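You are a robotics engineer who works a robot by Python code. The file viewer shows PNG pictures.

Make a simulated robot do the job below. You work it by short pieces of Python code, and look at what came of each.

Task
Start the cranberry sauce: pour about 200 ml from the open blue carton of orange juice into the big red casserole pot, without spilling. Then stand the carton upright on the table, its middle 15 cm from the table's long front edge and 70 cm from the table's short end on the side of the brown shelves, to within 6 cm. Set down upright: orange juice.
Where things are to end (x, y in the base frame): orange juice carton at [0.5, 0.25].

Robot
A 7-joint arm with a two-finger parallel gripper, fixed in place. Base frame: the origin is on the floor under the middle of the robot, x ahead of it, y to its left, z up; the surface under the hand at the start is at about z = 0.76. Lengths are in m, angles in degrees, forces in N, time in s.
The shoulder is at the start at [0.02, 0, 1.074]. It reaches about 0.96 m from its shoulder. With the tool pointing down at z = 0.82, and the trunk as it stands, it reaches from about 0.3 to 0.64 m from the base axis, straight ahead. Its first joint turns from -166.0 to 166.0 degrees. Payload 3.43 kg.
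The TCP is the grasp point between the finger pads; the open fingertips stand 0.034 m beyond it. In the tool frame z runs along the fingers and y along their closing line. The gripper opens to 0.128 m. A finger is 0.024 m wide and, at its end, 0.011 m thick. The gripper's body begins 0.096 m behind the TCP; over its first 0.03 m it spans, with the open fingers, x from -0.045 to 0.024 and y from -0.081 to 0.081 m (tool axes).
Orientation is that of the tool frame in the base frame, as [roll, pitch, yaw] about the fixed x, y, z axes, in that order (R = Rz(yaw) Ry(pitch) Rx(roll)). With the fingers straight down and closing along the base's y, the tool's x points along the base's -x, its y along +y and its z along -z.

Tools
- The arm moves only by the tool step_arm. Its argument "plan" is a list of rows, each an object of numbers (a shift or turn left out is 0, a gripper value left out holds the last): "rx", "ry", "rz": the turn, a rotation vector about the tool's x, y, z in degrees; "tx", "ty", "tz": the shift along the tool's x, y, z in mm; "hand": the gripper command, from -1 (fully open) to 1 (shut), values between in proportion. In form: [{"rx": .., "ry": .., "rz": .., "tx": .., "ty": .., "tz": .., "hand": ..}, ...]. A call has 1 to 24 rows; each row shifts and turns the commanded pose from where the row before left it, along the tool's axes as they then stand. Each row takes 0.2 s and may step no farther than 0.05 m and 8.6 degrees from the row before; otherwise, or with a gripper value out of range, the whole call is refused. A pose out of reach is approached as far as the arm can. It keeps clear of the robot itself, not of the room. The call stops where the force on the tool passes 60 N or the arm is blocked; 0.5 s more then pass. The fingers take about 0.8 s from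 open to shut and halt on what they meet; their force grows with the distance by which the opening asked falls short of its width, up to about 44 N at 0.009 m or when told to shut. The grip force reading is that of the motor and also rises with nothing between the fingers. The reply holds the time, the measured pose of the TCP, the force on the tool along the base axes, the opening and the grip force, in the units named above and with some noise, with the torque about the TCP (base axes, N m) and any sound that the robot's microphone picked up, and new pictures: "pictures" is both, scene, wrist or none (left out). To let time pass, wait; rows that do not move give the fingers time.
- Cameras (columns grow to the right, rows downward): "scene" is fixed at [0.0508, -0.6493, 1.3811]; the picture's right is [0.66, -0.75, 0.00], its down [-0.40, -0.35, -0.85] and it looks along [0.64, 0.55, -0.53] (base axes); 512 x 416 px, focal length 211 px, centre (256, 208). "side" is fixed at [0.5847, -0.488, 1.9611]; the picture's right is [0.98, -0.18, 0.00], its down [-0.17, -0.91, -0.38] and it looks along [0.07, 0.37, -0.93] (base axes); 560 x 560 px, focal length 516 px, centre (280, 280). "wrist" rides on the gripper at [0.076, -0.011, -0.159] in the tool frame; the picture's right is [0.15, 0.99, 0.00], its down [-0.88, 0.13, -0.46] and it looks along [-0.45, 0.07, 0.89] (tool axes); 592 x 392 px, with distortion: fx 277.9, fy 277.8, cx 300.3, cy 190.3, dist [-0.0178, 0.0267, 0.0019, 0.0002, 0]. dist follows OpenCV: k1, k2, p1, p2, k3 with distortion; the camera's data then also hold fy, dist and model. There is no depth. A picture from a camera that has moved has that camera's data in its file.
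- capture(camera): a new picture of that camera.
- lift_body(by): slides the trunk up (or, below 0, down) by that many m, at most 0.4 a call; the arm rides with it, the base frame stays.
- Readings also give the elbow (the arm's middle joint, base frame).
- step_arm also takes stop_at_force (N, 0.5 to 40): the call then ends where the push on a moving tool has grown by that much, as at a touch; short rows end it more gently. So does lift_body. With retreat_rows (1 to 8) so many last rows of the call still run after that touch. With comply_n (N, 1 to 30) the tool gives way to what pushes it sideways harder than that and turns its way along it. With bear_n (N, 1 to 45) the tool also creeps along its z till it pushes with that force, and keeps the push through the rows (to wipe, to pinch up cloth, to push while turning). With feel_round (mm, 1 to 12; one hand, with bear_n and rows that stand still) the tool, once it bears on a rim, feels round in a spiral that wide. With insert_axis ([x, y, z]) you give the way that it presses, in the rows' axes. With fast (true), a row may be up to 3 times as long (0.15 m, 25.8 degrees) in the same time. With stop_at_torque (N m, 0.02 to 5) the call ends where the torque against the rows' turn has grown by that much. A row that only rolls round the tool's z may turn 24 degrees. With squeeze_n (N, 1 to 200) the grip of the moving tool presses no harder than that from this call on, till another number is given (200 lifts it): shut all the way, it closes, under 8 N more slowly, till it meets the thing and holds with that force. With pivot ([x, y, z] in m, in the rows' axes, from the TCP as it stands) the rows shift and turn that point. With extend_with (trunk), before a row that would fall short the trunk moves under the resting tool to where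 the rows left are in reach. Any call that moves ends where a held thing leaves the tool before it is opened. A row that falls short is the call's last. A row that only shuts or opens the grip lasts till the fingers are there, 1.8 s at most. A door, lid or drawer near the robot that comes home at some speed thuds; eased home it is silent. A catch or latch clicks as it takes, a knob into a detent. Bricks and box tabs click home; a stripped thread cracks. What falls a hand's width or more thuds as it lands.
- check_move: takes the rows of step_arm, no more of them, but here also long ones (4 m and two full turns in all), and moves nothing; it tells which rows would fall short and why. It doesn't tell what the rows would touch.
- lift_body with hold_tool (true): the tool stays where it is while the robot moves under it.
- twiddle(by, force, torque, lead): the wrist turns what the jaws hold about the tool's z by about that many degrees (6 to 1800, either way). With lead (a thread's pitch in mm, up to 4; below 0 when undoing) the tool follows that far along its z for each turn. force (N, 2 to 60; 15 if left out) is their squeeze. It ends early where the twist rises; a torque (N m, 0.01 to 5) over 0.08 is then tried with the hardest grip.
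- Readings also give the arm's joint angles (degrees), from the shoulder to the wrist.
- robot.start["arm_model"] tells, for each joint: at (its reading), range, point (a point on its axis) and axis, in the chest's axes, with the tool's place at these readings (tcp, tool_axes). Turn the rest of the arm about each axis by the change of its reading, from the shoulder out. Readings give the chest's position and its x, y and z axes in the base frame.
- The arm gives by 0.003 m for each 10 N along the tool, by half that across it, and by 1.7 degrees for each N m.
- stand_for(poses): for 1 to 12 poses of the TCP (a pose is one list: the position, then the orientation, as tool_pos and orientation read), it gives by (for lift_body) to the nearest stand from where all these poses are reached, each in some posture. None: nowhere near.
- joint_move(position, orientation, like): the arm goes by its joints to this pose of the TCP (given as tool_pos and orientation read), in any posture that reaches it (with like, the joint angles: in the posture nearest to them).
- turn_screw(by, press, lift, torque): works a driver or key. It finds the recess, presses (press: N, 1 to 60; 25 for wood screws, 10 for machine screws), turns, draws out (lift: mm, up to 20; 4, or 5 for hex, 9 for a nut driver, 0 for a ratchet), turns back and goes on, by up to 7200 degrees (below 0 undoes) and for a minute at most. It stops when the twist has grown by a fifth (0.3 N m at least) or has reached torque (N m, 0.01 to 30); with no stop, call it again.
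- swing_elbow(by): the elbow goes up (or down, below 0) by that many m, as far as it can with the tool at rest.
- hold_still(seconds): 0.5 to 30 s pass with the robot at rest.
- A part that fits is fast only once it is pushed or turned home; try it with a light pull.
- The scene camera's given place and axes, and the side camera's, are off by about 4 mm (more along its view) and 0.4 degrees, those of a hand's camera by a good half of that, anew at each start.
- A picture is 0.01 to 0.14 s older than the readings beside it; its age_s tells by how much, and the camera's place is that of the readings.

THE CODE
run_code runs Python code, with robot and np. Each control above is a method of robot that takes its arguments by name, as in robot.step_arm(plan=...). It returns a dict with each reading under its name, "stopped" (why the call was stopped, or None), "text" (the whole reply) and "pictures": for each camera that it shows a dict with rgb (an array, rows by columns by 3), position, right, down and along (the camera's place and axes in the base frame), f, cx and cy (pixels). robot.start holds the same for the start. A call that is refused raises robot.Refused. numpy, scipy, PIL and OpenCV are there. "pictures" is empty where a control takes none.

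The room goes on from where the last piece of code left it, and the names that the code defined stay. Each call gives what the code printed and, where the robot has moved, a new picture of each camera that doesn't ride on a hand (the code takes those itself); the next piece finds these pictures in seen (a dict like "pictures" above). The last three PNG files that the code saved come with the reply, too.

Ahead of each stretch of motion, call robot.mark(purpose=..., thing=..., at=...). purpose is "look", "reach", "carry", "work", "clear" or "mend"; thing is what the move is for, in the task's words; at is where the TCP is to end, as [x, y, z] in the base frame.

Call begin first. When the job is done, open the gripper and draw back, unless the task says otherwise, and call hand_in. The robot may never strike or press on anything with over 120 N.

Request:
begin()

```text
The code runs in /workdir/runs/start0.
clock: 0.0
tool_pos: [0.4765, 0.0452, 1.1805]
orientation: [180.0, 0.0, -180.0]
force: [1.2, 0.3, -0.9]
wrist_torque: [0.01, 0.0, -0.01]
grip_width: 0.128
grasp_force: 0.0
joint angles: [-0.8, 11.6, 6.0, 82.4, -1.2, 86.1, 6.8]
elbow: [0.1272, 0.0064, 1.4196]
trunk travel left (down, up): [-0.138, 0.186]
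chest position: [-0.0009, -0.001, 1.0741]
chest axes: [[1.0, 0.0, 0.0], [0.0, 1.0, 0.0], [0.0, 0.0, 1.0]]
at 0 s; pictures: scene, side
```

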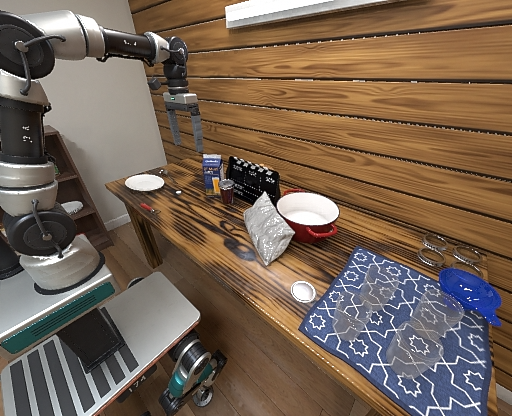

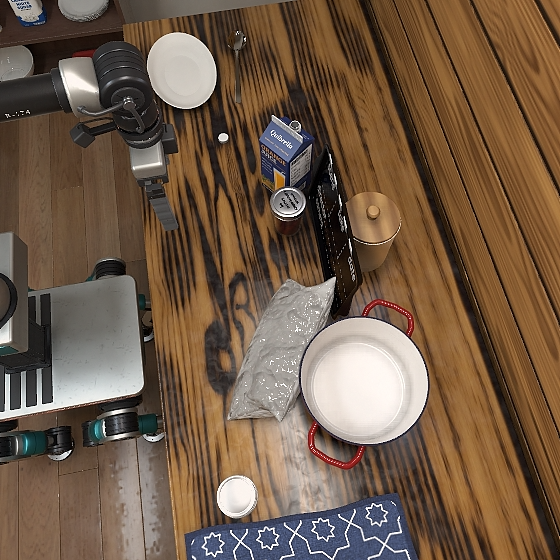

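```python
from PIL import Image
import cv2
print(robot.start.keys())
print(robot.start['arm_model'])
P={}
for c in ['scene','side','wrist']:
    r=robot.capture(camera=c)
    P[c]=r['pictures'][c]
    print(c,{k:v for k,v in P[c].items() if k!='rgb'})
def crop(p,box,s,name):
    im=Image.fromarray(p['rgb']).crop(box)
    im=im.resize((int(im.width*s),int(im.height*s)),Image.BICUBIC); im.save(name)
crop(P['side'],(220,90,380,270),6,'a.png')
crop(P['scene'],(180,130,350,260),6,'b.png')
crop(P['wrist'],(0,0,592,392),2,'c.png')
```

```text
dict_keys(['stopped', 'text', 'clock', 'tool_pos', 'orientation', 'force', 'wrist_torque', 'grip_width', 'grasp_force', 'joint angles', 'elbow', 'trunk travel left (down, up)', 'chest position', 'chest axes', 'pictures', 'arm_model'])
{'at': [-0.79, 11.57, 6.03, 82.35, -1.21, 86.14, 6.77], 'range': [[-164.0, 164.0], [-84.0, 118.0], [-147.0, 147.0], [2.0, 147.0], [-164.0, 164.0], [-115.0, 115.0], [-172.0, 172.0]], 'point': [[0.02, 0.0, -0.15], [0.02, 0.0, 0.0], [0.0417, 0.0003, 0.1058], [0.1272, 0.0053, 0.3455], [0.2407, 0.018, 0.3739], [0.4765, 0.046, 0.3579], [0.4765, 0.046, 0.2879]], 'axis': [[0.0, 0.0, -1.0], [-0.0137, 0.9999, 0.0], [0.2005, 0.0028, 0.9797], [-0.1165, 0.993, 0.0211], [0.9908, 0.1177, -0.0673], [-0.118, 0.993, 0.0001], [0.0, 0.0001, -1.0]], 'slides': [False, False, False, False, False, False, False], 'tcp': [0.4765, 0.046, 0.1069], 'tool_axes': [[-1.0, -0.0001, 0.0], [-0.0001, 1.0, 0.0001], [0.0, 0.0001, -1.0]]}
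scene {'position': array([ 0.0508, -0.6493,  1.3811]), 'right': array([ 0.6562, -0.7546,  0.    ]), 'down': array([-0.4032, -0.3507, -0.8452]), 'along': array([ 0.6378,  0.5547, -0.5344]), 'f': 211.1, 'cx': 256.0, 'cy': 208.0, 'age_s': 0.045}
side {'position': array([ 0.5847, -0.488 ,  1.9611]), 'right': array([ 0.9832, -0.1827,  0.    ]), 'down': array([-0.1691, -0.9098, -0.3791]), 'along': array([ 0.0693,  0.3727, -0.9254]), 'f': 515.6, 'cx': 280.0, 'cy': 280.0, 'age_s': 0.019}
wrist {'position': array([0.4005, 0.0354, 1.3391]), 'right': array([-0.1454,  0.9894,  0.001 ]), 'down': array([0.8798, 0.1289, 0.4577]), 'along': array([ 0.4526,  0.0674, -0.8891]), 'f': 277.9, 'cx': 300.3, 'cy': 190.3, 'fy': 277.8, 'dist': array([-0.0178,  0.0267,  0.0019,  0.0002,  0.    ]), 'model': 'radial', 'age_s': 0.031}
at 0 s; pictures: a.png, b.png, c.png
```

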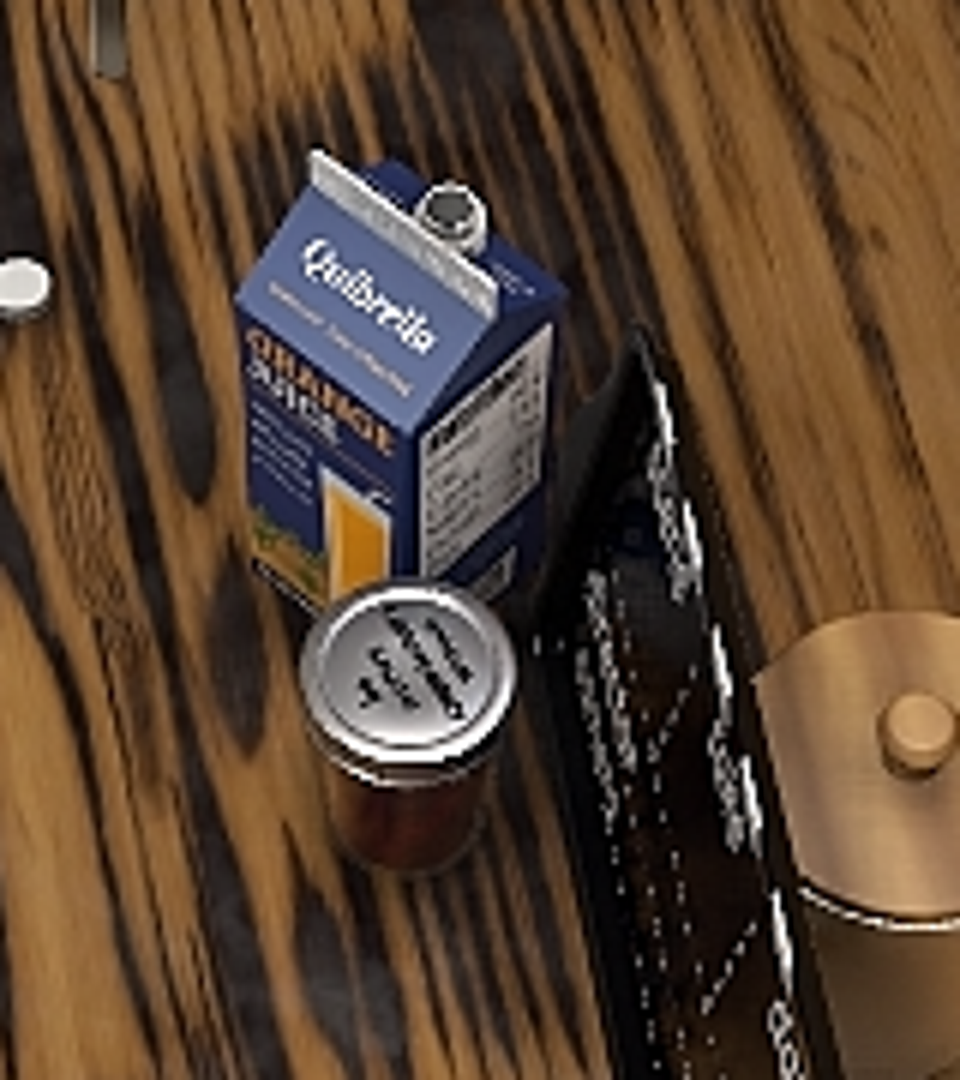

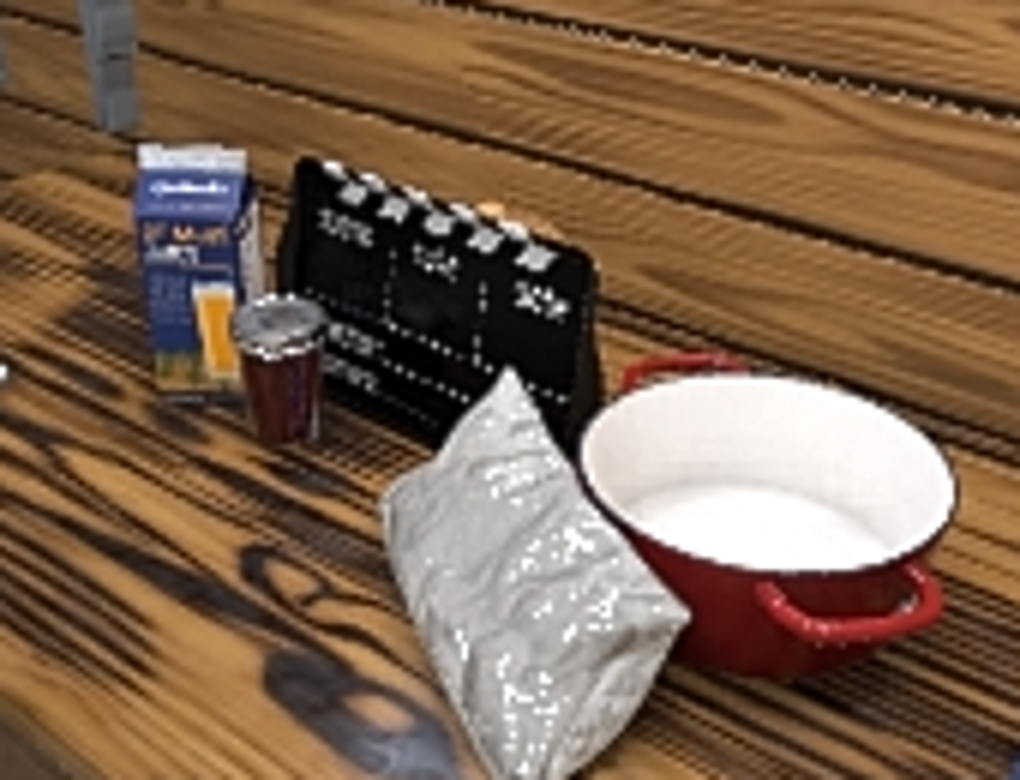

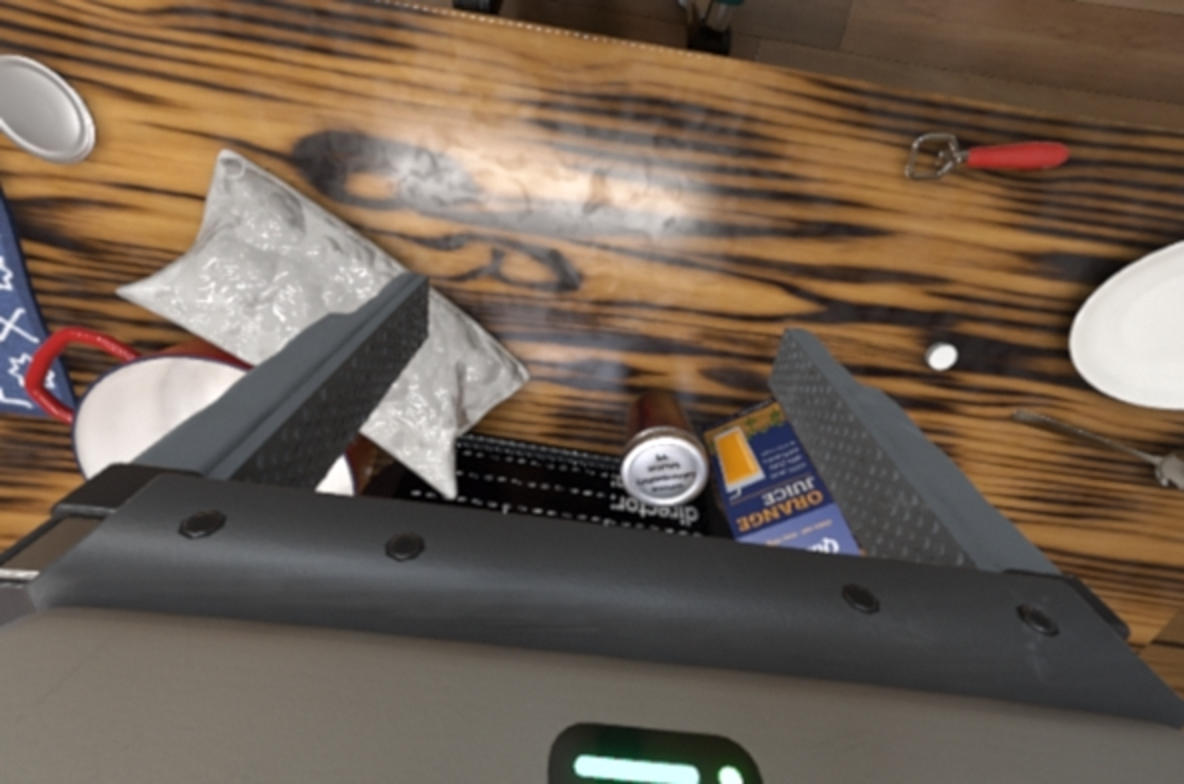

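```python
def ray(p,u,v):
    if 'dist' in p:
        K=np.array([[p['f'],0,p['cx']],[0,p['fy'],p['cy']],[0,0,1]])
        x,y=cv2.undistortPoints(np.array([[[u,v]]],float),K,np.array(p['dist']))[0,0]
    else:
        x=(u-p['cx'])/p['f'];y=(v-p['cy'])/p['f']
    d=p['along']+x*p['right']+y*p['down']
    return np.array(p['position']),d/np.linalg.norm(d)
def onz(p,u,v,z):
    o,d=ray(p,u,v);return o+d*(z-o[2])/d[2]
def tri(*obs):
    A=np.zeros((3,3));b=np.zeros(3);rs=[]
    for p,u,v in obs:
        o,d=ray(p,u,v);M=np.eye(3)-np.outer(d,d);A+=M;b+=M@o;rs.append((o,M))
    x=np.linalg.solve(A,b)
    return x.round(4),[round(float(np.linalg.norm(M@(x-o))),4) for o,M in rs]
def proj(p,X):
    X=np.atleast_2d(X)-p['position']
    c=np.stack([X@p['right'],X@p['down'],X@p['along']],1)
    if 'dist' in p:
        K=np.array([[p['f'],0,p['cx']],[0,p['fy'],p['cy']],[0,0,1]])
        return cv2.projectPoints(c,np.zeros(3),np.zeros(3),K,np.array(p['dist']))[0][:,0]
    return np.stack([p['cx']+p['f']*c[:,0]/c[:,2],p['cy']+p['f']*c[:,1]/c[:,2]],1)
S=lambda u,v:(P['side'],220+u/6,90+v/6)
C=lambda u,v:(P['scene'],180+u/6,130+v/6)
W=lambda u,v:(P['wrist'],u/2,v/2)
print('ridge L',tri(S(315,150),C(139,147)))
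print('ridge R',tri(S(497,283),C(246,150)))
print('eave LF',tri(S(237,298),C(135,215)))
print('eave RF',tri(S(411,433),C(237,218),W(735,542)))
print('bot LF',tri(S(253,572),C(160,403),W(775,398)))
print('jar top',tri(S(408,668),C(282,318),W(664,472)))
print('cap',tri(S(20,283),W(942,356),(P['scene'],178.5,192)))
print('clap top L',tri(S(640,325),C(303,157)))
print('bag top',tri((P['side'],335,278),C(510,368),W(452,497)))
print('bag right',tri((P['side'],281,420),C(690,615),W(118,292)))
crop(P['side'],(270,270,460,490),5,'a.png')
crop(P['scene'],(190,140,250,215),14,'b.png')
crop(P['side'],(100,0,460,330),3,'c.png')
```

```text
ridge L (array([0.7113, 0.3006, 1.0136]), [0.0033, 0.0033])
ridge R (array([0.7687, 0.2245, 1.014 ]), [0.0006, 0.0006])
eave LF (array([0.6759, 0.2722, 0.9672]), [0.0016, 0.0016])
eave RF (array([0.7326, 0.2024, 0.965 ]), [0.0037, 0.001, 0.003])
bot LF (array([0.6782, 0.278 , 0.772 ]), [0.0062, 0.0018, 0.0055])
jar top (array([0.7226, 0.1438, 0.8885]), [0.0028, 0.0025, 0.0032])
cap (array([0.5965, 0.4432, 0.7819]), [0.0034, 0.0031, 0.0015])
clap top L (array([0.8211, 0.2075, 0.9982]), [0.0005, 0.0005])
bag top (array([ 0.7902, -0.0663,  0.8822]), [0.0049, 0.0029, 0.0035])
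bag right (array([ 0.6113, -0.3543,  0.8799]), [0.002, 0.0027, 0.0028])
at 0 s; pictures: a.png, b.png, c.png
```

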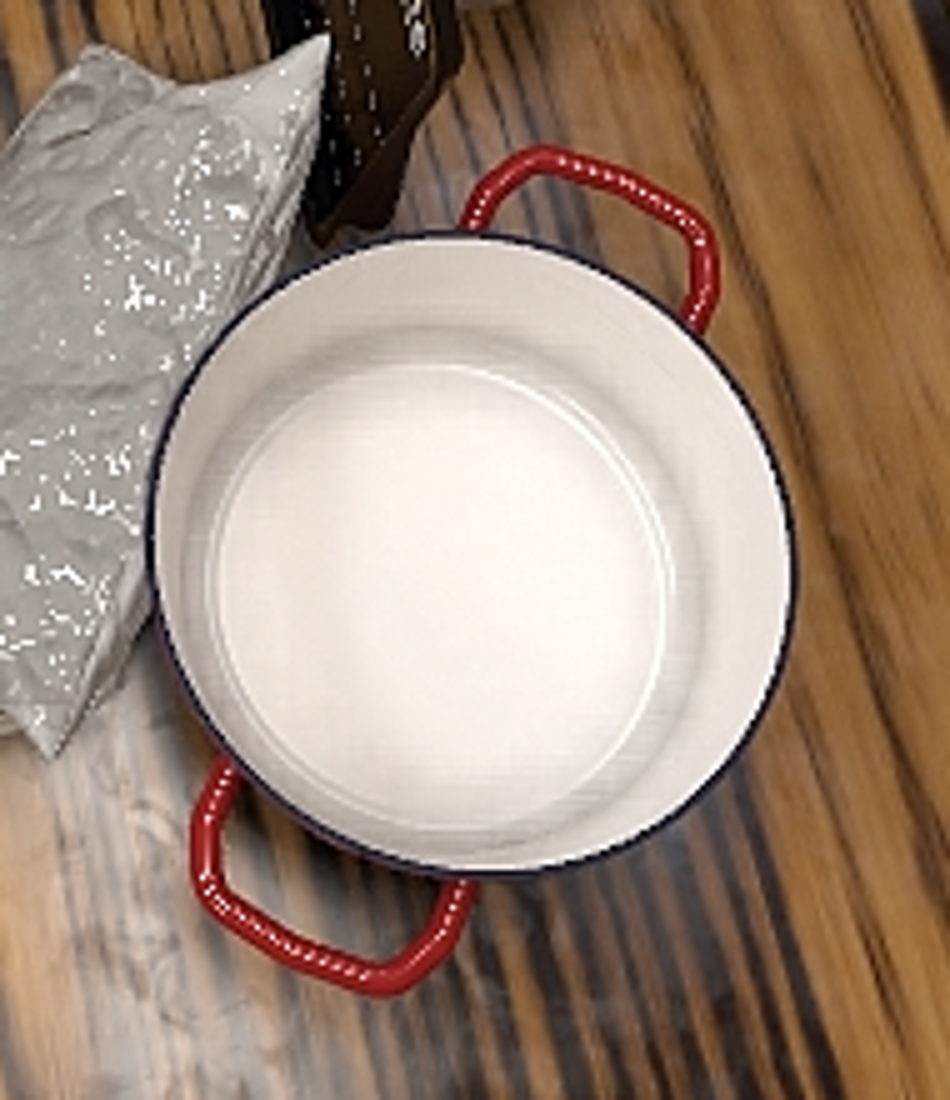

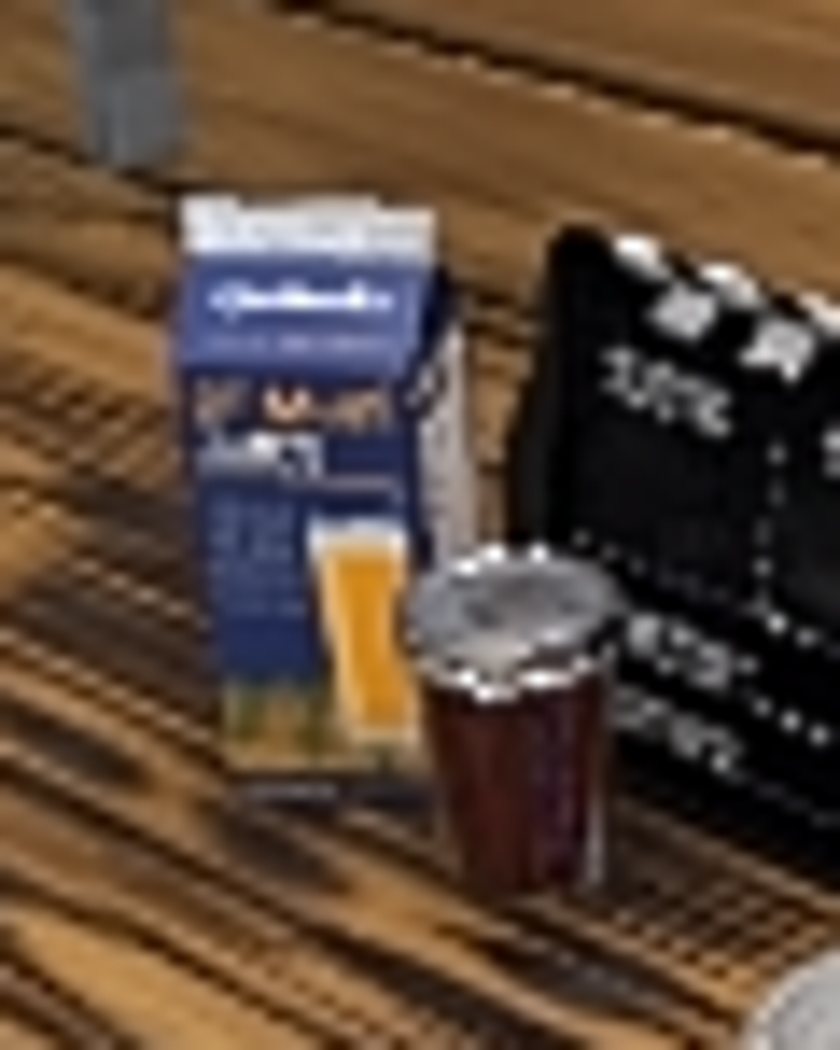

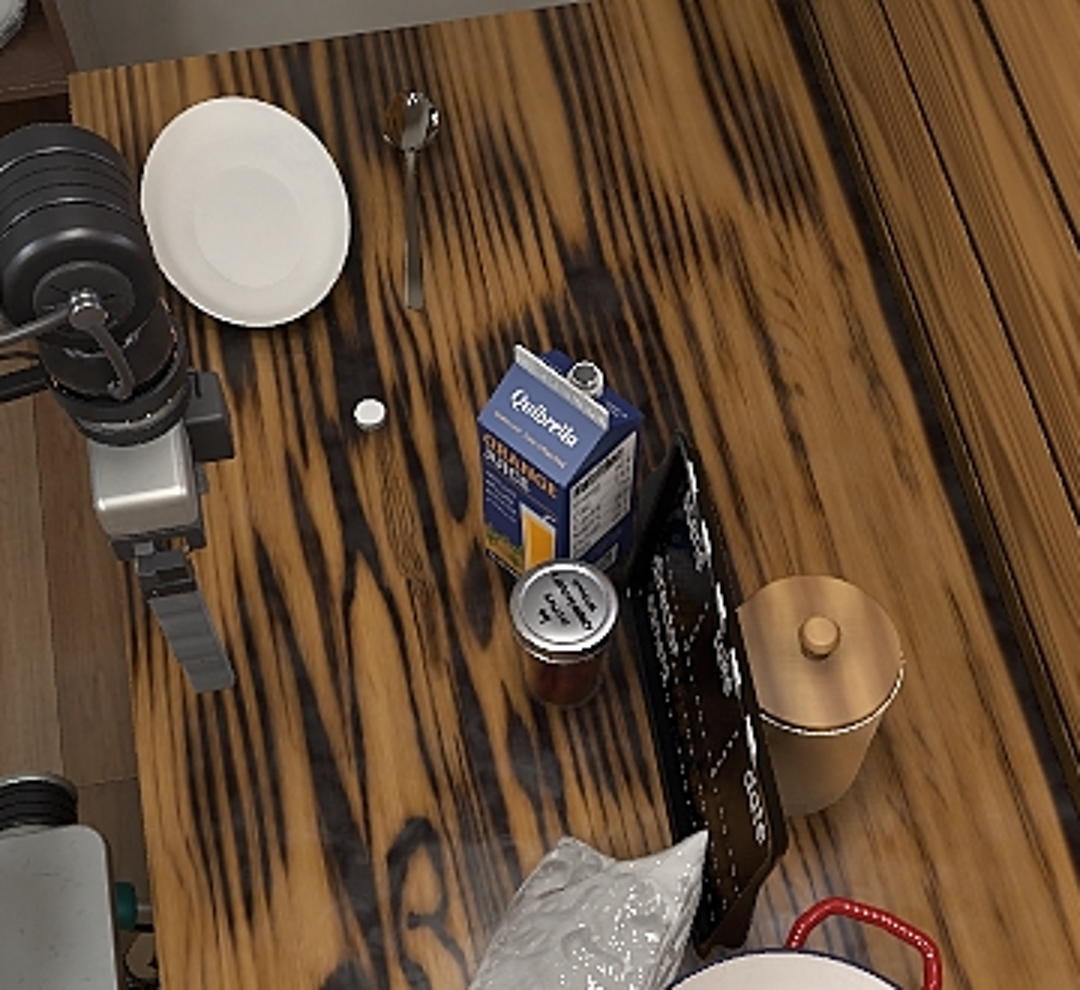

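```python
from scipy.optimize import least_squares
from scipy.spatial.transform import Rotation as Rot
def cpts(q):
    x,y,yaw,w,d,z0,he,hr=q
    a=np.array([np.cos(yaw),np.sin(yaw),0]);l=np.array([-np.sin(yaw),np.cos(yaw),0]);c=np.array([x,y,0]);Z=np.array([0,0,1.])
    return dict(rL=c+l*w/2+Z*hr,rR=c-l*w/2+Z*hr,eLF=c+l*w/2-a*d/2+Z*he,eRF=c-l*w/2-a*d/2+Z*he,eRB=c-l*w/2+a*d/2+Z*he,eLB=c+l*w/2+a*d/2+Z*he,
      bLF=c+l*w/2-a*d/2+Z*z0,bRF=c-l*w/2-a*d/2+Z*z0,bRB=c-l*w/2+a*d/2+Z*z0,bLB=c+l*w/2+a*d/2+Z*z0)
obs=[('rL',S(315,150)),('rR',S(497,283)),('eLF',S(237,298)),('eRF',S(411,433)),('eRB',S(567,290)),('eLB',S(390,158)),('bLF',S(253,574)),
('rL',C(139,147)),('rR',C(246,150)),('eLF',C(135,215)),('eRF',C(237,219)),('bLF',C(160,405)),('eRF',W(735,542)),('bLF',W(775,398)),('bRF',W(702,427))]
def res(q):
    c=cpts(q);return np.concatenate([proj(p,c[k])[0]-[u-.5*0,v-.5*0] for k,(p,u,v) in obs])
s=least_squares(res,[.74,.26,.65,.095,.095,.76,.965,1.013]);print(s.x,np.degrees(s.x[2]),s.fun.round(1))
q0=s.x
for z in [0.995,1.0,1.005,1.01]:
    X=onz(*S(452,207),z); a=np.array([np.cos(q0[2]),np.sin(q0[2])]);l=np.array([-a[1],a[0]])
    print(z,X,(X[:2]-q0[:2])@a,(X[:2]-q0[:2])@l)
# pot
rimS=[(150,540),(180,395),(260,295),(450,232),(600,265),(705,338),(775,460),(795,575),(740,745),(630,842),(490,875),(350,848),(240,768),(175,665)]
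rimC=[(580,455),(610,405),(740,373),(860,390),(935,440),(958,495),(915,552),(800,573),(700,560),(610,510)]
def res2(q):
    o=[]
    for u,v in rimS: o.append(np.linalg.norm(onz(P['side'],270+u/5,270+v/5,q[2])[:2]-q[:2])-q[3])
    for u,v in rimC: o.append(np.linalg.norm(onz(*C(u,v),q[2])[:2]-q[:2])-q[3])
    return o
s=least_squares(res2,[.8,-.3,.87,.13]);print(s.x,s.fun.round(4))
S3=lambda u,v:(P['side'],100+u/3,v/3)
for n,uv in dict(corner=(69,74),edge=(150,900),short=(600,2),wall=(790,50),wall2=(1070,800),clapfoot=(632,595),clapfoot2=(700,950),plate=(255,325)).items(): print(n,onz(*S3(*uv),0.76))
print('clap top R',tri(S3(785,845),C(590,255)))
print('opener',onz(*W(908,175),.765),onz(*W(1068,152),.765))
```

```text
[0.74174522 0.26747234 0.64384213 0.09199632 0.08786565 0.77211442
 0.96164183 1.00762625] 36.889436825948714 [-0.1 -0.7 -0.6 -0.6  0.5 -1.1  0.4 -1.5 -0.6 -0.6  0.1  0.1  0.3 -2.7
  0.7  1.  -0.5  0.9  0.2  0.7  0.1  0.5  0.4 -0.3 -1.3 -1.1 -1.8 -1.5
 -1.5  0.1]
0.995 [0.76282188 0.27630372 0.995     ] 0.022158245471301085 -0.005588455319965212
1.0 [0.76190002 0.2723481  1.        ] 0.01904649840770548 -0.008198769122411657
1.005 [0.76097816 0.26839249 1.005     ] 0.01593475134411003 -0.01080908292485808
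1.01 [0.7600563  0.26443687 1.01      ] 0.012823004280514359 -0.013419396727304614
[ 0.79690907 -0.30372539  0.88859464  0.13591169] [-0.0027 -0.0019 -0.0015 -0.0024 -0.0012  0.0009 -0.0009 -0.0008 -0.0015
 -0.0011 -0.001   0.0004 -0.0001 -0.0014  0.0014 -0.0007  0.0002  0.0083
 -0.0005 -0.0031 -0.0001  0.0015  0.0055  0.0027]
corner [0.34641717 0.94303462 0.76      ]
edge [0.34813924 0.00193501 0.76      ]
short [0.91674662 0.94412645 0.76      ]
wall [1.10102101 0.8379295  0.76      ]
wall2 [ 1.12328096 -0.05034139  0.76      ]
clapfoot [0.79923066 0.21423554 0.76      ]
clapfoot2 [ 0.78519802 -0.12338987  0.76      ]
plate [0.50120578 0.57798209 0.76      ]
clap top R (array([ 0.8169, -0.1275,  0.9936]), [0.005, 0.005])
opener [0.42452784 0.3436755  0.765     ] [0.38376437 0.48504685 0.765     ]
at 0 s; pictures: none, as the robot has not moved
```

```python
r=robot.capture(camera='side');print(r.keys());print(r['text'])
r=robot.capture(camera='side');print(r['text'])
AM=robot.start['arm_model']
def fk(q,chest=np.array([-0.0009,-0.001,1.0741])):
    R=np.eye(3);t=np.zeros(3);pts=[];axs=[]
    for i in range(7):
        p=np.array(AM['point'][i]);a=np.array(AM['axis'][i]);a=a/np.linalg.norm(a)
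        pts.append(R@p+t+chest);axs.append(R@a)
        Ri=Rot.from_rotvec(a*np.radians(q[i]-AM['at'][i])).as_matrix()
        t=t+R@(p-Ri@p);R=R@Ri
    return R@np.array(AM['tcp'])+t+chest,R@np.array(AM['tool_axes']).T,np.array(pts),np.array(axs)
def Rtool(az,pitch,up=True):
    az=np.radians(az);p=np.radians(pitch)
    z=np.array([np.cos(az)*np.cos(p),np.sin(az)*np.cos(p),-np.sin(p)])
    y=np.array([-np.sin(az),np.cos(az),0])*(-1 if up else 1)
    return np.stack([np.cross(y,z),y,z],1)
def eul(R): return Rot.from_matrix(R).as_euler('xyz',degrees=True)
def Rof(r): return Rot.from_euler('xyz',r['orientation'],degrees=True).as_matrix()
def row(p0,R0,p1,R1):
    t=R0.T@(p1-p0)*1000;w=Rot.from_matrix(R0.T@R1).as_rotvec(degrees=True)
    return dict(tx=float(t[0]),ty=float(t[1]),tz=float(t[2]),rx=float(w[0]),ry=float(w[1]),rz=float(w[2]))
p0=np.array(robot.start['tool_pos']);R0=Rof(robot.start)
for az,pi,up in [(-53,10,True),(-53,25,True),(-53,25,False),(37,20,False)]:
    R=Rtool(az,pi,up);g=np.array([.742,.267,.87]);pre=g-R[:,2]*.11
    print(az,pi,up,robot.check_move(plan=[row(p0,R0,pre,R),row(pre,R,g,R)]))
```

```text
dict_keys(['stopped', 'text', 'taken', 'pictures'])
taken
taken
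-53 10 True {'stopped': None, 'text': 'would fall short: row 1, 2 (row 1: joint 6 at its end (1 is at the shoulder); short by 0.168 m and 50.0 degrees; no clear posture reaches the last pose from here; it does with the tool turned by [3.0, -4.0, 30.0] degrees about the base axes; with extend_with the robot looks for a place from which the rows are in reach)', 'would fall short': 'row 1, 2 (row 1: joint 6 at its end (1 is at the shoulder); short by 0.168 m and 50.0 degrees; no clear posture reaches the last pose from here; it does with the tool turned by [3.0, -4.0, 30.0] degrees about the base axes; with extend_with the robot looks for a place from which the rows are in reach)', 'pictures': {}}
-53 25 True {'stopped': None, 'text': 'would fall short: row 1, 2 (row 1: the arm is stretched; short by 0.123 m and 37.0 degrees; no clear posture reaches the last pose from here; it does with the tool turned by [8.0, -10.0, 27.0] degrees about the base axes; with extend_with the robot looks for a place from which the rows are in reach)', 'would fall short': 'row 1, 2 (row 1: the arm is stretched; short by 0.123 m and 37.0 degrees; no clear posture reaches the last pose from here; it does with the tool turned by [8.0, -10.0, 27.0] degrees about the base axes; with extend_with the robot looks for a place from which the rows are in reach)', 'pictures': {}}
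-53 25 False {'stopped': None, 'text': 'would fall short: row 1, 2 (row 1: the arm is stretched; short by 0.028 m and 5.0 degrees; no clear posture reaches the last pose from here; it does with the tool turned by [22.0, 6.0, 19.0] degrees about the base axes; with extend_with the robot looks for a place from which the rows are in reach)', 'would fall short': 'row 1, 2 (row 1: the arm is stretched; short by 0.028 m and 5.0 degrees; no clear posture reaches the last pose from here; it does with the tool turned by [22.0, 6.0, 19.0] degrees about the base axes; with extend_with the robot looks for a place from which the rows are in reach)', 'pictures': {}}
37 20 False {'stopped': None, 'text': 'every row is in reach', 'every row is in reach': '', 'pictures': {}}
at 0 s; pictures: scene, side
```

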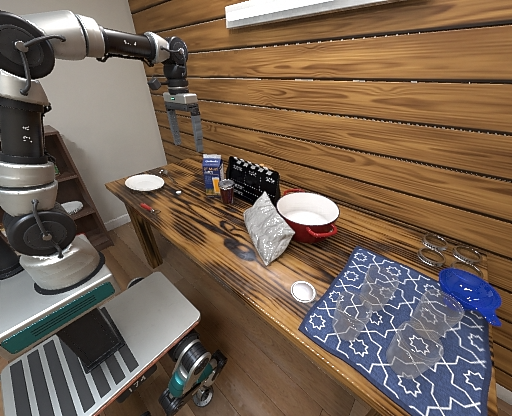

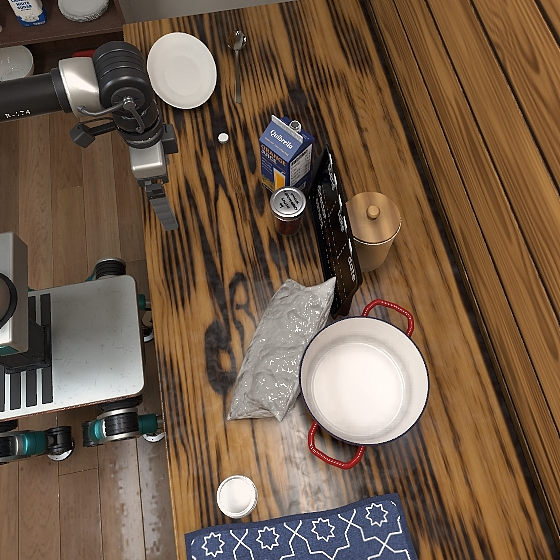

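```python
crop(P['side'],(50,80,210,250),6,'a.png')
crop(P['scene'],(135,30,225,165),8,'b.png')
crop(P['wrist'],(290,170,450,290),7,'c.png')
print(proj(P['side'],P['wrist']['position']),proj(P['scene'],P['wrist']['position']))
for sy in (-1,1):
  for sx in (-1,1):
    X=p0+R0@np.array([sx*.012,sy*.07,.034]);print(sy,sx,(proj(P['side'],X)-[50,80])*6,(proj(P['scene'],X)-[135,30])*8)
pot=np.array([.797,-.304])
for pit,rad in [(70,.68),(80,.68),(90,.69),(100,.68)]:
    az=-21.4;u=np.array([np.cos(np.radians(az)),np.sin(np.radians(az))])
    p=np.r_[pot-u*(0.853-rad),.98]
    print(pit,rad,robot.stand_for(poses=[list(map(float,np.r_[p,eul(Rtool(az,pit,False))]))])['text'])
```

```text
[[ 91.74115129 137.65416585]] [[159.03928266  91.31522128]]
-1 -1 [[777.25347666 875.9852435 ]] [[554.13757145 980.4972933 ]]
-1 1 [[696.6536754  889.07281427]] [[509.37148104 993.48383283]]
1 -1 [[728.20087404 487.98054064]] [[377.60939174 921.99503966]]
1 1 [[651.85119569 499.69926255]] [[333.79534421 932.64047115]]
70 0.68 by: 0.1
80 0.68 by: 0.1
90 0.69 by: 0.1
100 0.68 by: None
at 0 s; pictures: scene, side, a.png, b.png, c.png
```

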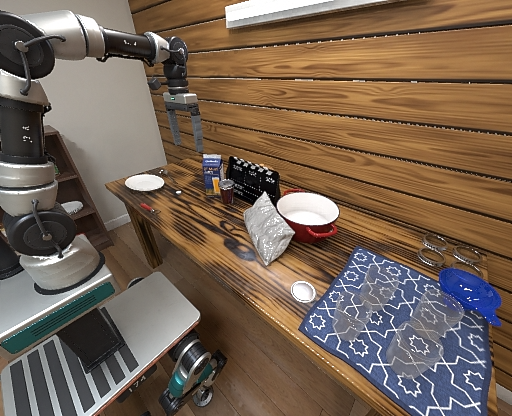

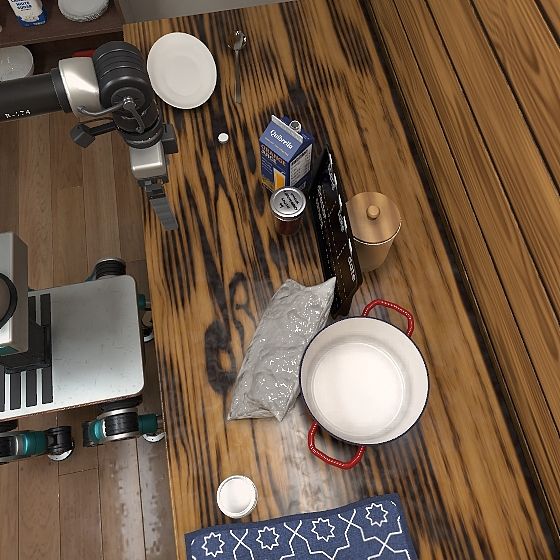

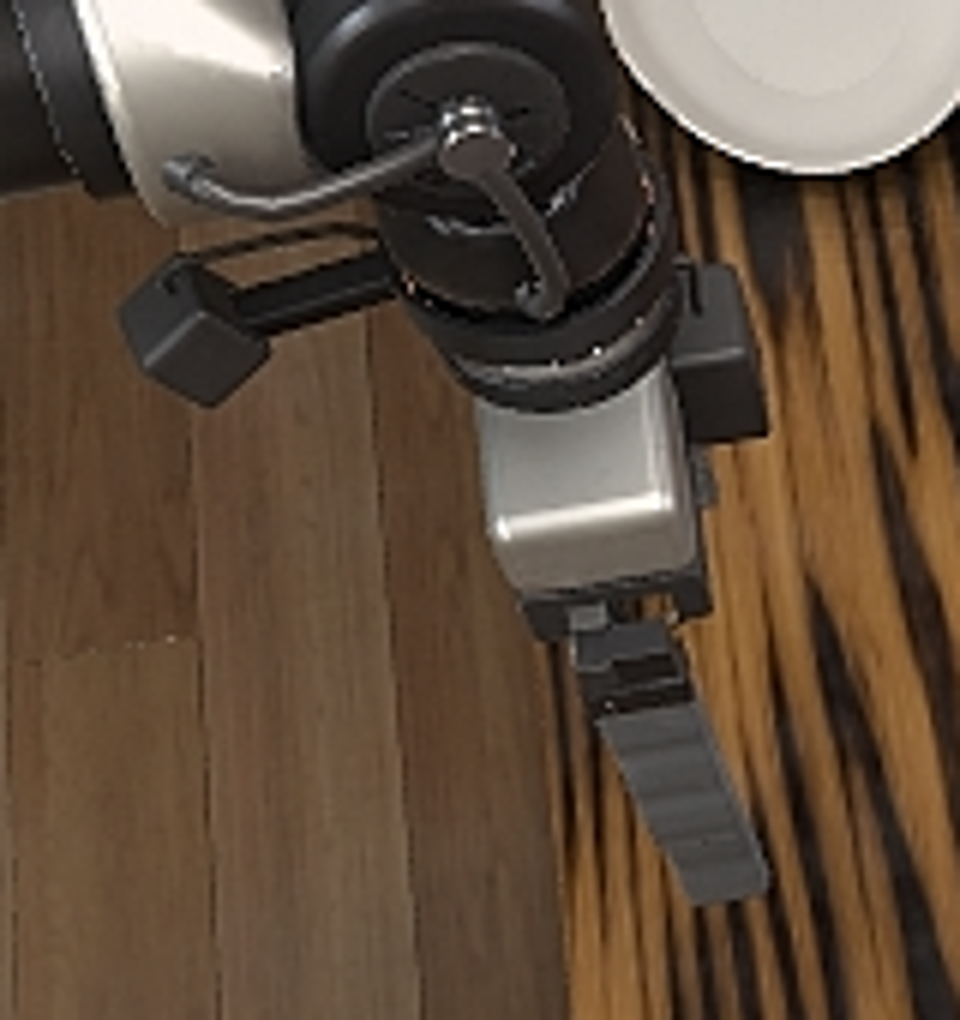

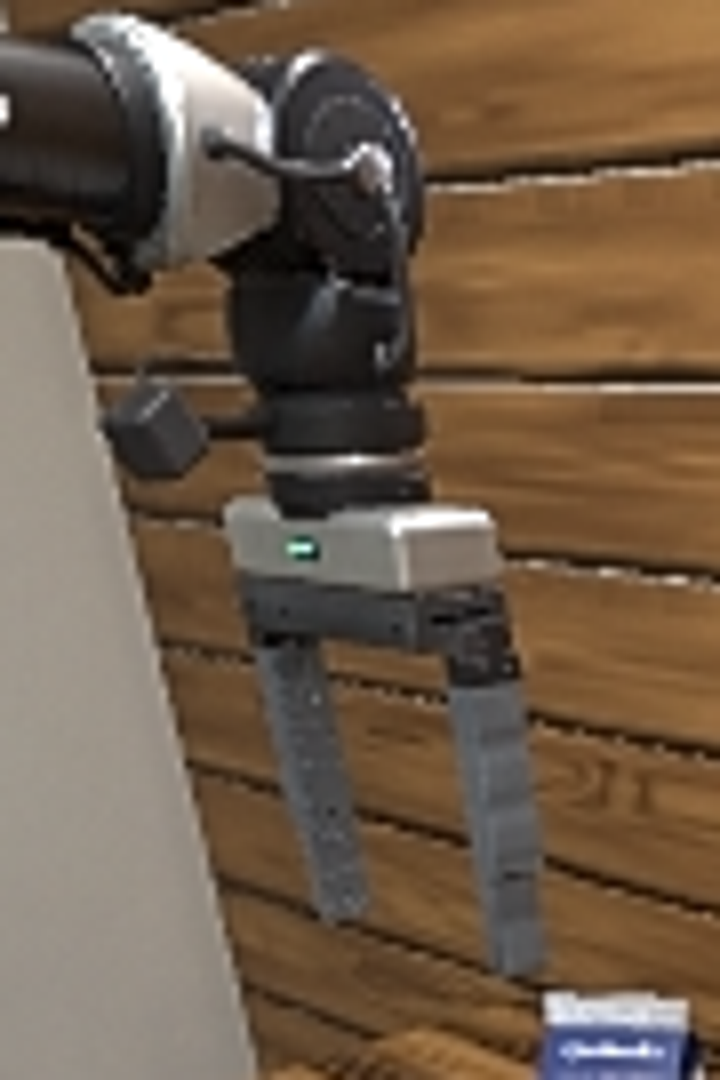

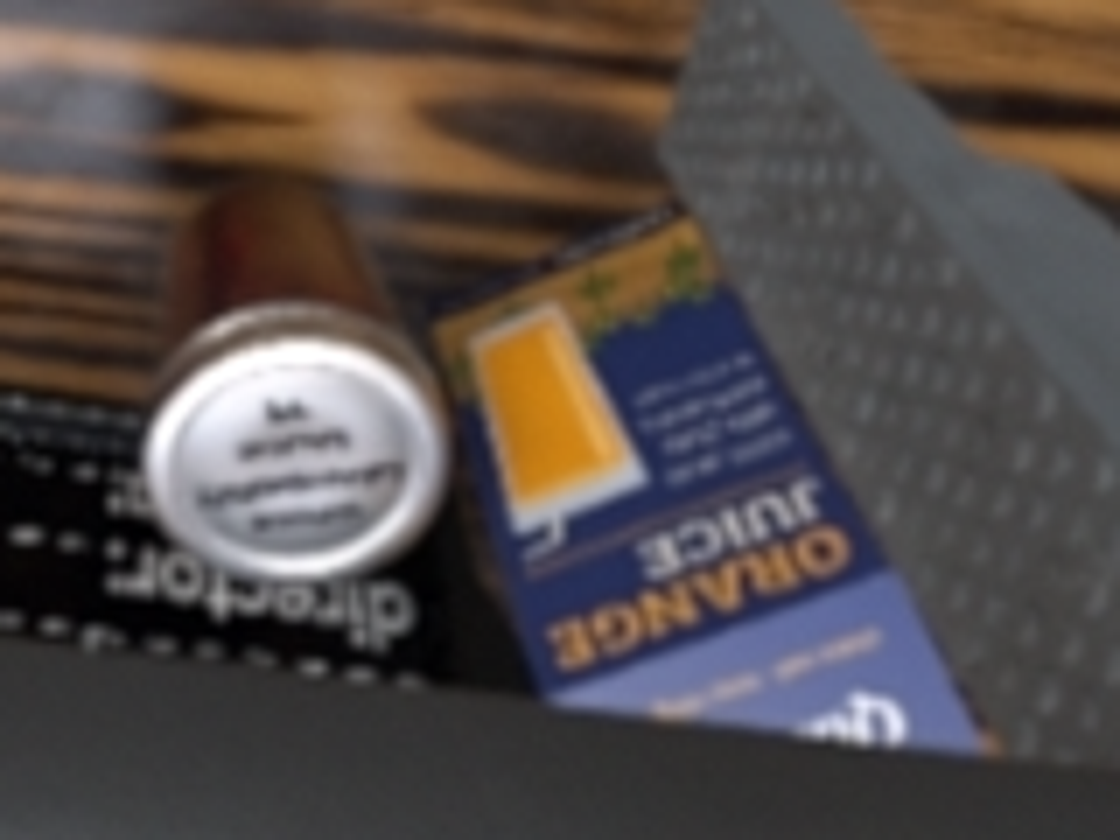

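```python
from scipy.spatial.transform import Slerp
cur=dict(p=p0.copy(),R=R0.copy())
def ease(n,a=.25,b=.25):
    t=(np.arange(2000)+.5)/2000
    v=np.minimum(1,np.minimum(t/a if a else 9,(1-t)/b if b else 9))*np.ones_like(t);v=np.sin(v*np.pi/2)
    s=np.r_[0,np.cumsum(v)];s/=s[-1]
    return np.interp(np.arange(1,n+1)/n,np.linspace(0,1,2001),s)
def rows(poses):
    p,R=cur['p'],cur['R'];o=[]
    for p1,R1 in poses:
        o.append(row(p,R,p1,R1));p,R=p1,R1
    return o
def go(poses,extra=[],quiet=False,**k):
    global last
    r=robot.step_arm(plan=rows(poses)+extra,**k);last=r
    if not quiet: print(r['text'])
    if r['stopped']: cur.update(p=np.array(r['tool_pos']),R=Rof(r))
    elif poses: cur.update(p=poses[-1][0].copy(),R=poses[-1][1].copy())
    return r
def line(p1,R1,n,a=.25,b=.25):
    sl=Slerp([0,1],Rot.from_matrix([cur['R'],R1]))
    return [(cur['p']+(p1-cur['p'])*s,sl(min(s,1)).as_matrix()) for s in ease(n,a,b)]
Rg=Rtool(37,6,False);g=np.array([.742,.267,.912]);pre=g-Rg[:,2]*.19
ps=line(pre,Rg,15)
print(pre,robot.check_move(plan=rows(ps))['text'])
robot.mark(purpose='reach',thing='orange juice carton',at=[float(x) for x in g])
r=go(ps,pictures='wrist')
W1=robot.capture(camera='wrist')['pictures']['wrist']
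crop(W1,(0,0,592,392),2,'c.png')
```

```text
[0.5910905  0.15328154 0.93186041] every row is in reach
clock: 3.9
tool_pos: [0.5908, 0.154, 0.9333]
orientation: [-178.6, 83.8, -141.6]
force: [0.5, 0.5, 0.2]
wrist_torque: [0.01, -0.03, 0.0]
grip_width: 0.128
grasp_force: 0.0
joint angles: [-4.6, 45.9, -4.4, 125.6, 143.6, 78.7, -172.5]
elbow: [0.3032, 0.0208, 1.3005]
joints allow a turn about the tool's z of: [360.0, -30.0]
trunk travel left (down, up): [-0.138, 0.186]
chest position: [-0.0004, -0.0005, 1.0741]
chest axes: [[1.0, 0.0, 0.0001], [0.0, 1.0, 0.0], [-0.0001, 0.0, 1.0]]
at 4 s; pictures: scene, side, c.png
```

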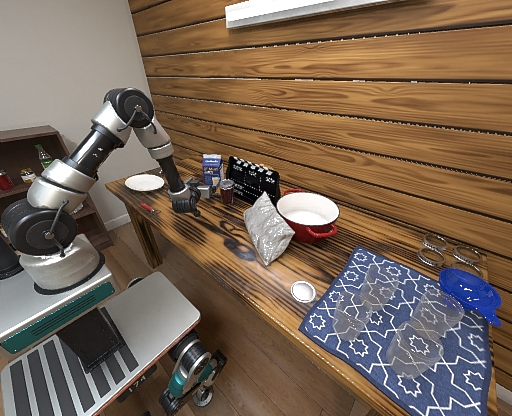

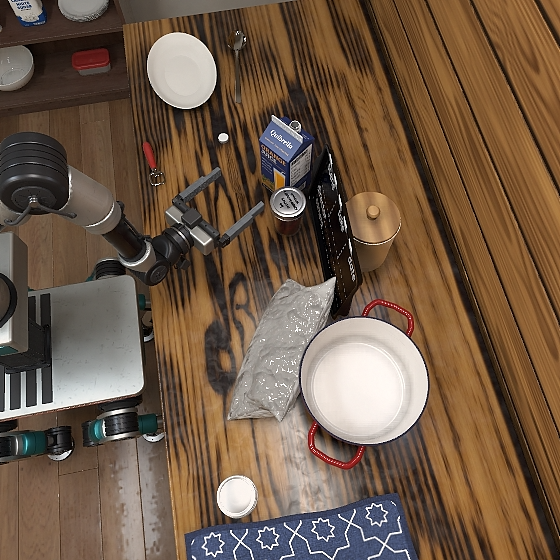

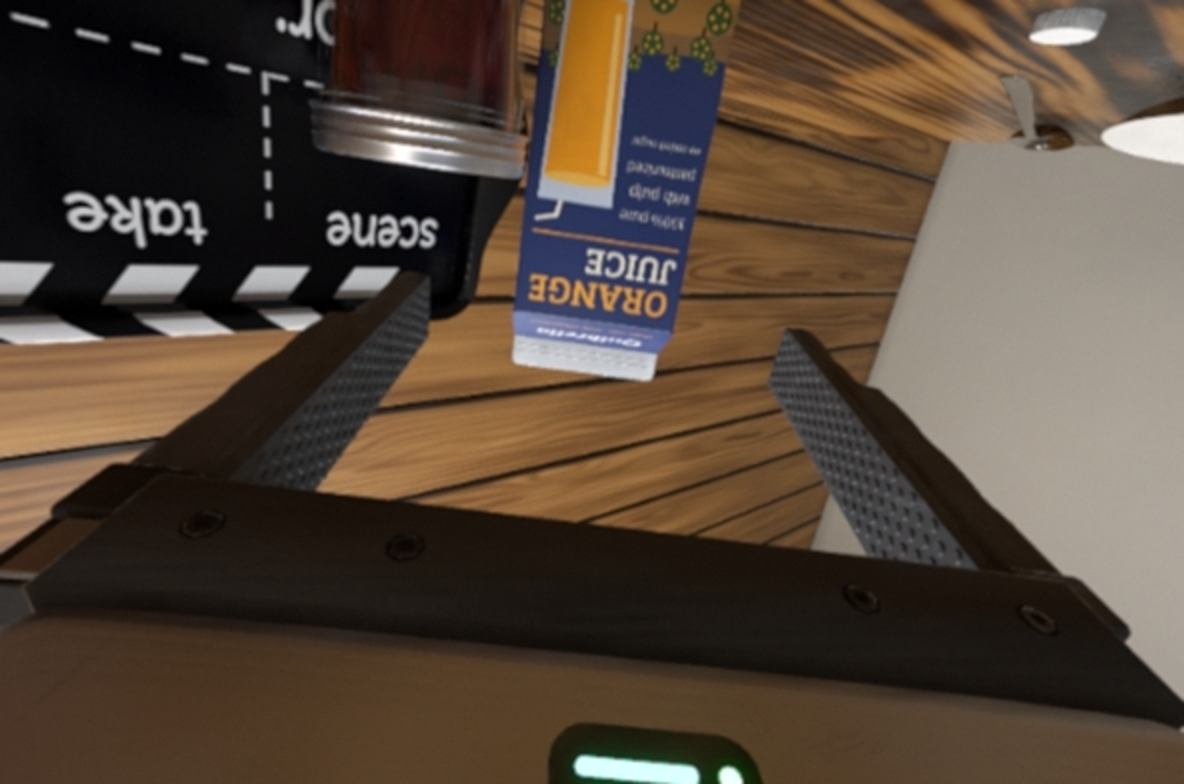

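```python
print({k:v for k,v in W1.items() if k!='rgb'})
V=lambda u,v:(W1,u/2,v/2)
Wc=lambda u,v:(P['wrist'],290+u/7,170+v/7)
obs=[('rL',S(315,150)),('rR',S(497,283)),('eLF',S(237,298)),('eRF',S(411,433)),('eRB',S(567,290)),('eLB',S(390,158)),('bLF',S(253,576)),
('rL',C(139,147)),('rR',C(246,150)),('eLF',C(135,215)),('eRF',C(237,219)),('bLF',C(160,407)),('eRF',Wc(543,695)),('eLF',Wc(893,565)),('bLF',Wc(680,195)),('bRF',Wc(418,303)),
('rR',V(512,362)),('rL',V(653,381)),('eRF',V(512,311)),('eLF',V(673,333))]
cams=[P['side'],P['scene'],P['wrist'],W1]
def adj(p,d):
    q=dict(p);B=np.stack([p['right'],p['down'],p['along']],1)
    q['position']=p['position']+B@d[:3];B2=B@Rot.from_rotvec(d[3:]).as_matrix()
    q['right'],q['down'],q['along']=B2.T;return q
def ci(p): return 0 if p is P['side'] else 1 if p is P['scene'] else 2
fix=[(p0+R0@np.array([-.012,-.073,.034]),(P['side'],50+767/6,80+891/6)),(p0+R0@np.array([.012,-.073,.034]),(P['side'],50+695/6,80+905/6)),
(p0+R0@np.array([0,-.07,.034]),(P['scene'],135+520/8,30+975/8)),(p0+R0@np.array([0,.07,.034]),(P['scene'],135+343/8,30+918/8))]
free=[[S(408,668),C(282,318),Wc(295,462)],[S(20,283),W(942,356),V(1064,36)]]
def res(x):
    c=cpts(x[:8]);D=x[8:26].reshape(3,6)
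    o=[proj(adj(p,D[ci(p)]),c[k])[0]-[u,v] for k,(p,u,v) in obs]
    o+=[(proj(adj(p,D[ci(p)]),X)[0]-[u,v])*.7 for X,(p,u,v) in fix]
    for j,f in enumerate(free):
        o+=[proj(adj(p,D[ci(p)]),x[26+3*j:29+3*j])[0]-[u,v] for p,u,v in f]
    sg=np.array([[.004,.004,.007,.007,.007,.007]]*2+[[.0025,.0025,.004,.004,.004,.004]])
    return np.r_[np.concatenate(o)/.6,(D/sg).ravel(),(x[5]-.76)/.005]
s=least_squares(res,np.r_[q0,np.zeros(18),.72,.14,.885,.6,.44,.775],x_scale=.01)
print(s.x[:8].round(4),np.degrees(s.x[2]),s.x[8:26].reshape(3,6).round(4),s.x[26:].round(4),s.fun.round(1))
q1=s.x[:8];D=s.x[8:26].reshape(3,6)
sideA=adj(P['side'],D[0]);sceneA=adj(P['scene'],D[1]);W1A=adj(W1,D[2])
jar=s.x[26:29]
o,d=ray(W1A,420/2,169/2);t=(np.linalg.norm(jar[:2]-o[:2])-.04)/np.linalg.norm(d[:2]);print('jar near top edge',o+t*d)
a=np.array([np.cos(q1[2]),np.sin(q1[2])]);l=np.array([-a[1],a[0]])
for uv in [(452,207),(470,190),(433,226)]:
    o,d=ray(sideA,220+uv[0]/6,90+uv[1]/6);t=((q1[:2]-o[:2])@l)/(d[:2]@l);X=o+t*d;print('spout',X,(X[:2]-q1[:2])@a)
crop(P['side'],(255,108,320,168),15,'a.png')
r=robot.hold_still(seconds=.5);print(r['text'])
```

```text
{'position': array([0.4652, 0.0452, 0.8729]), 'right': array([-0.6079,  0.7802, -0.1475]), 'down': array([-0.3654, -0.1099,  0.9244]), 'along': array([0.705 , 0.6159, 0.3518]), 'f': 277.9, 'cx': 300.3, 'cy': 190.3, 'fy': 277.8, 'dist': array([-0.0178,  0.0267,  0.0019,  0.0002,  0.    ]), 'model': 'radial', 'age_s': 0.027}
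[0.746  0.27   0.6384 0.0945 0.0916 0.7596 0.9548 1.0023] 36.57774183936668 [[ 0.0005  0.      0.0016  0.0009  0.0009  0.0054]
 [ 0.0014  0.0003  0.0052 -0.0055 -0.0001  0.0016]
 [-0.0016 -0.0006  0.0027  0.0024 -0.0021 -0.0023]] [0.7251 0.1456 0.8806 0.6004 0.4503 0.7687] [-0.6 -0.4 -0.2  0.4 -0.3  0.1  0.5  0.2  0.4  0.2  0.5  0.8 -0.2 -1.6
  0.6  0.4 -0.7  0.2 -0.3  0.4  0.1  0.1  0.4 -0.5 -1.   1.5  0.2  0.1
 -0.6 -1.3  0.5 -0.3  1.6  0.3 -1.6 -0.2 -0.3 -0.3  0.9  0.4  0.8 -0.1
 -0.9 -0.2  0.6 -0.2  0.6 -0.5  0.2  0.2 -1.   0.  -0.1  0.1 -0.2  0.2
  0.5 -0.5 -0.3 -0.1  0.1  0.   0.2  0.1  0.1  0.8  0.4  0.1  0.7 -0.8
 -0.   0.2 -0.6 -0.2  0.7  0.6 -0.5 -0.6 -0.1]
jar near top edge [0.68823964 0.1299263  0.88283459]
spout [0.76887688 0.28696322 0.98149596] 0.028536990895502743
spout [0.77731205 0.29322264 0.98206042] 0.03904091959668302
spout [0.76002543 0.28039488 0.98025529] 0.01751468485920539
clock: 4.4
tool_pos: [0.5908, 0.1541, 0.9331]
orientation: [-178.9, 83.8, -141.8]
force: [0.2, 0.2, 0.4]
mean force: [0.4, -0.23, -0.36]
wrist_torque: [0.03, -0.02, 0.0]
grip_width: 0.128
grasp_force: 0.0
joint angles: [-4.6, 45.9, -4.3, 125.6, 143.7, 78.7, -172.5]
elbow: [0.3032, 0.0208, 1.3005]
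trunk travel left (down, up): [-0.138, 0.186]
chest position: [-0.0004, -0.0005, 1.074]
chest axes: [[1.0, 0.0, 0.0], [0.0, 1.0, 0.0], [0.0, 0.0, 1.0]]
at 4 s; pictures: scene, side, a.png
```

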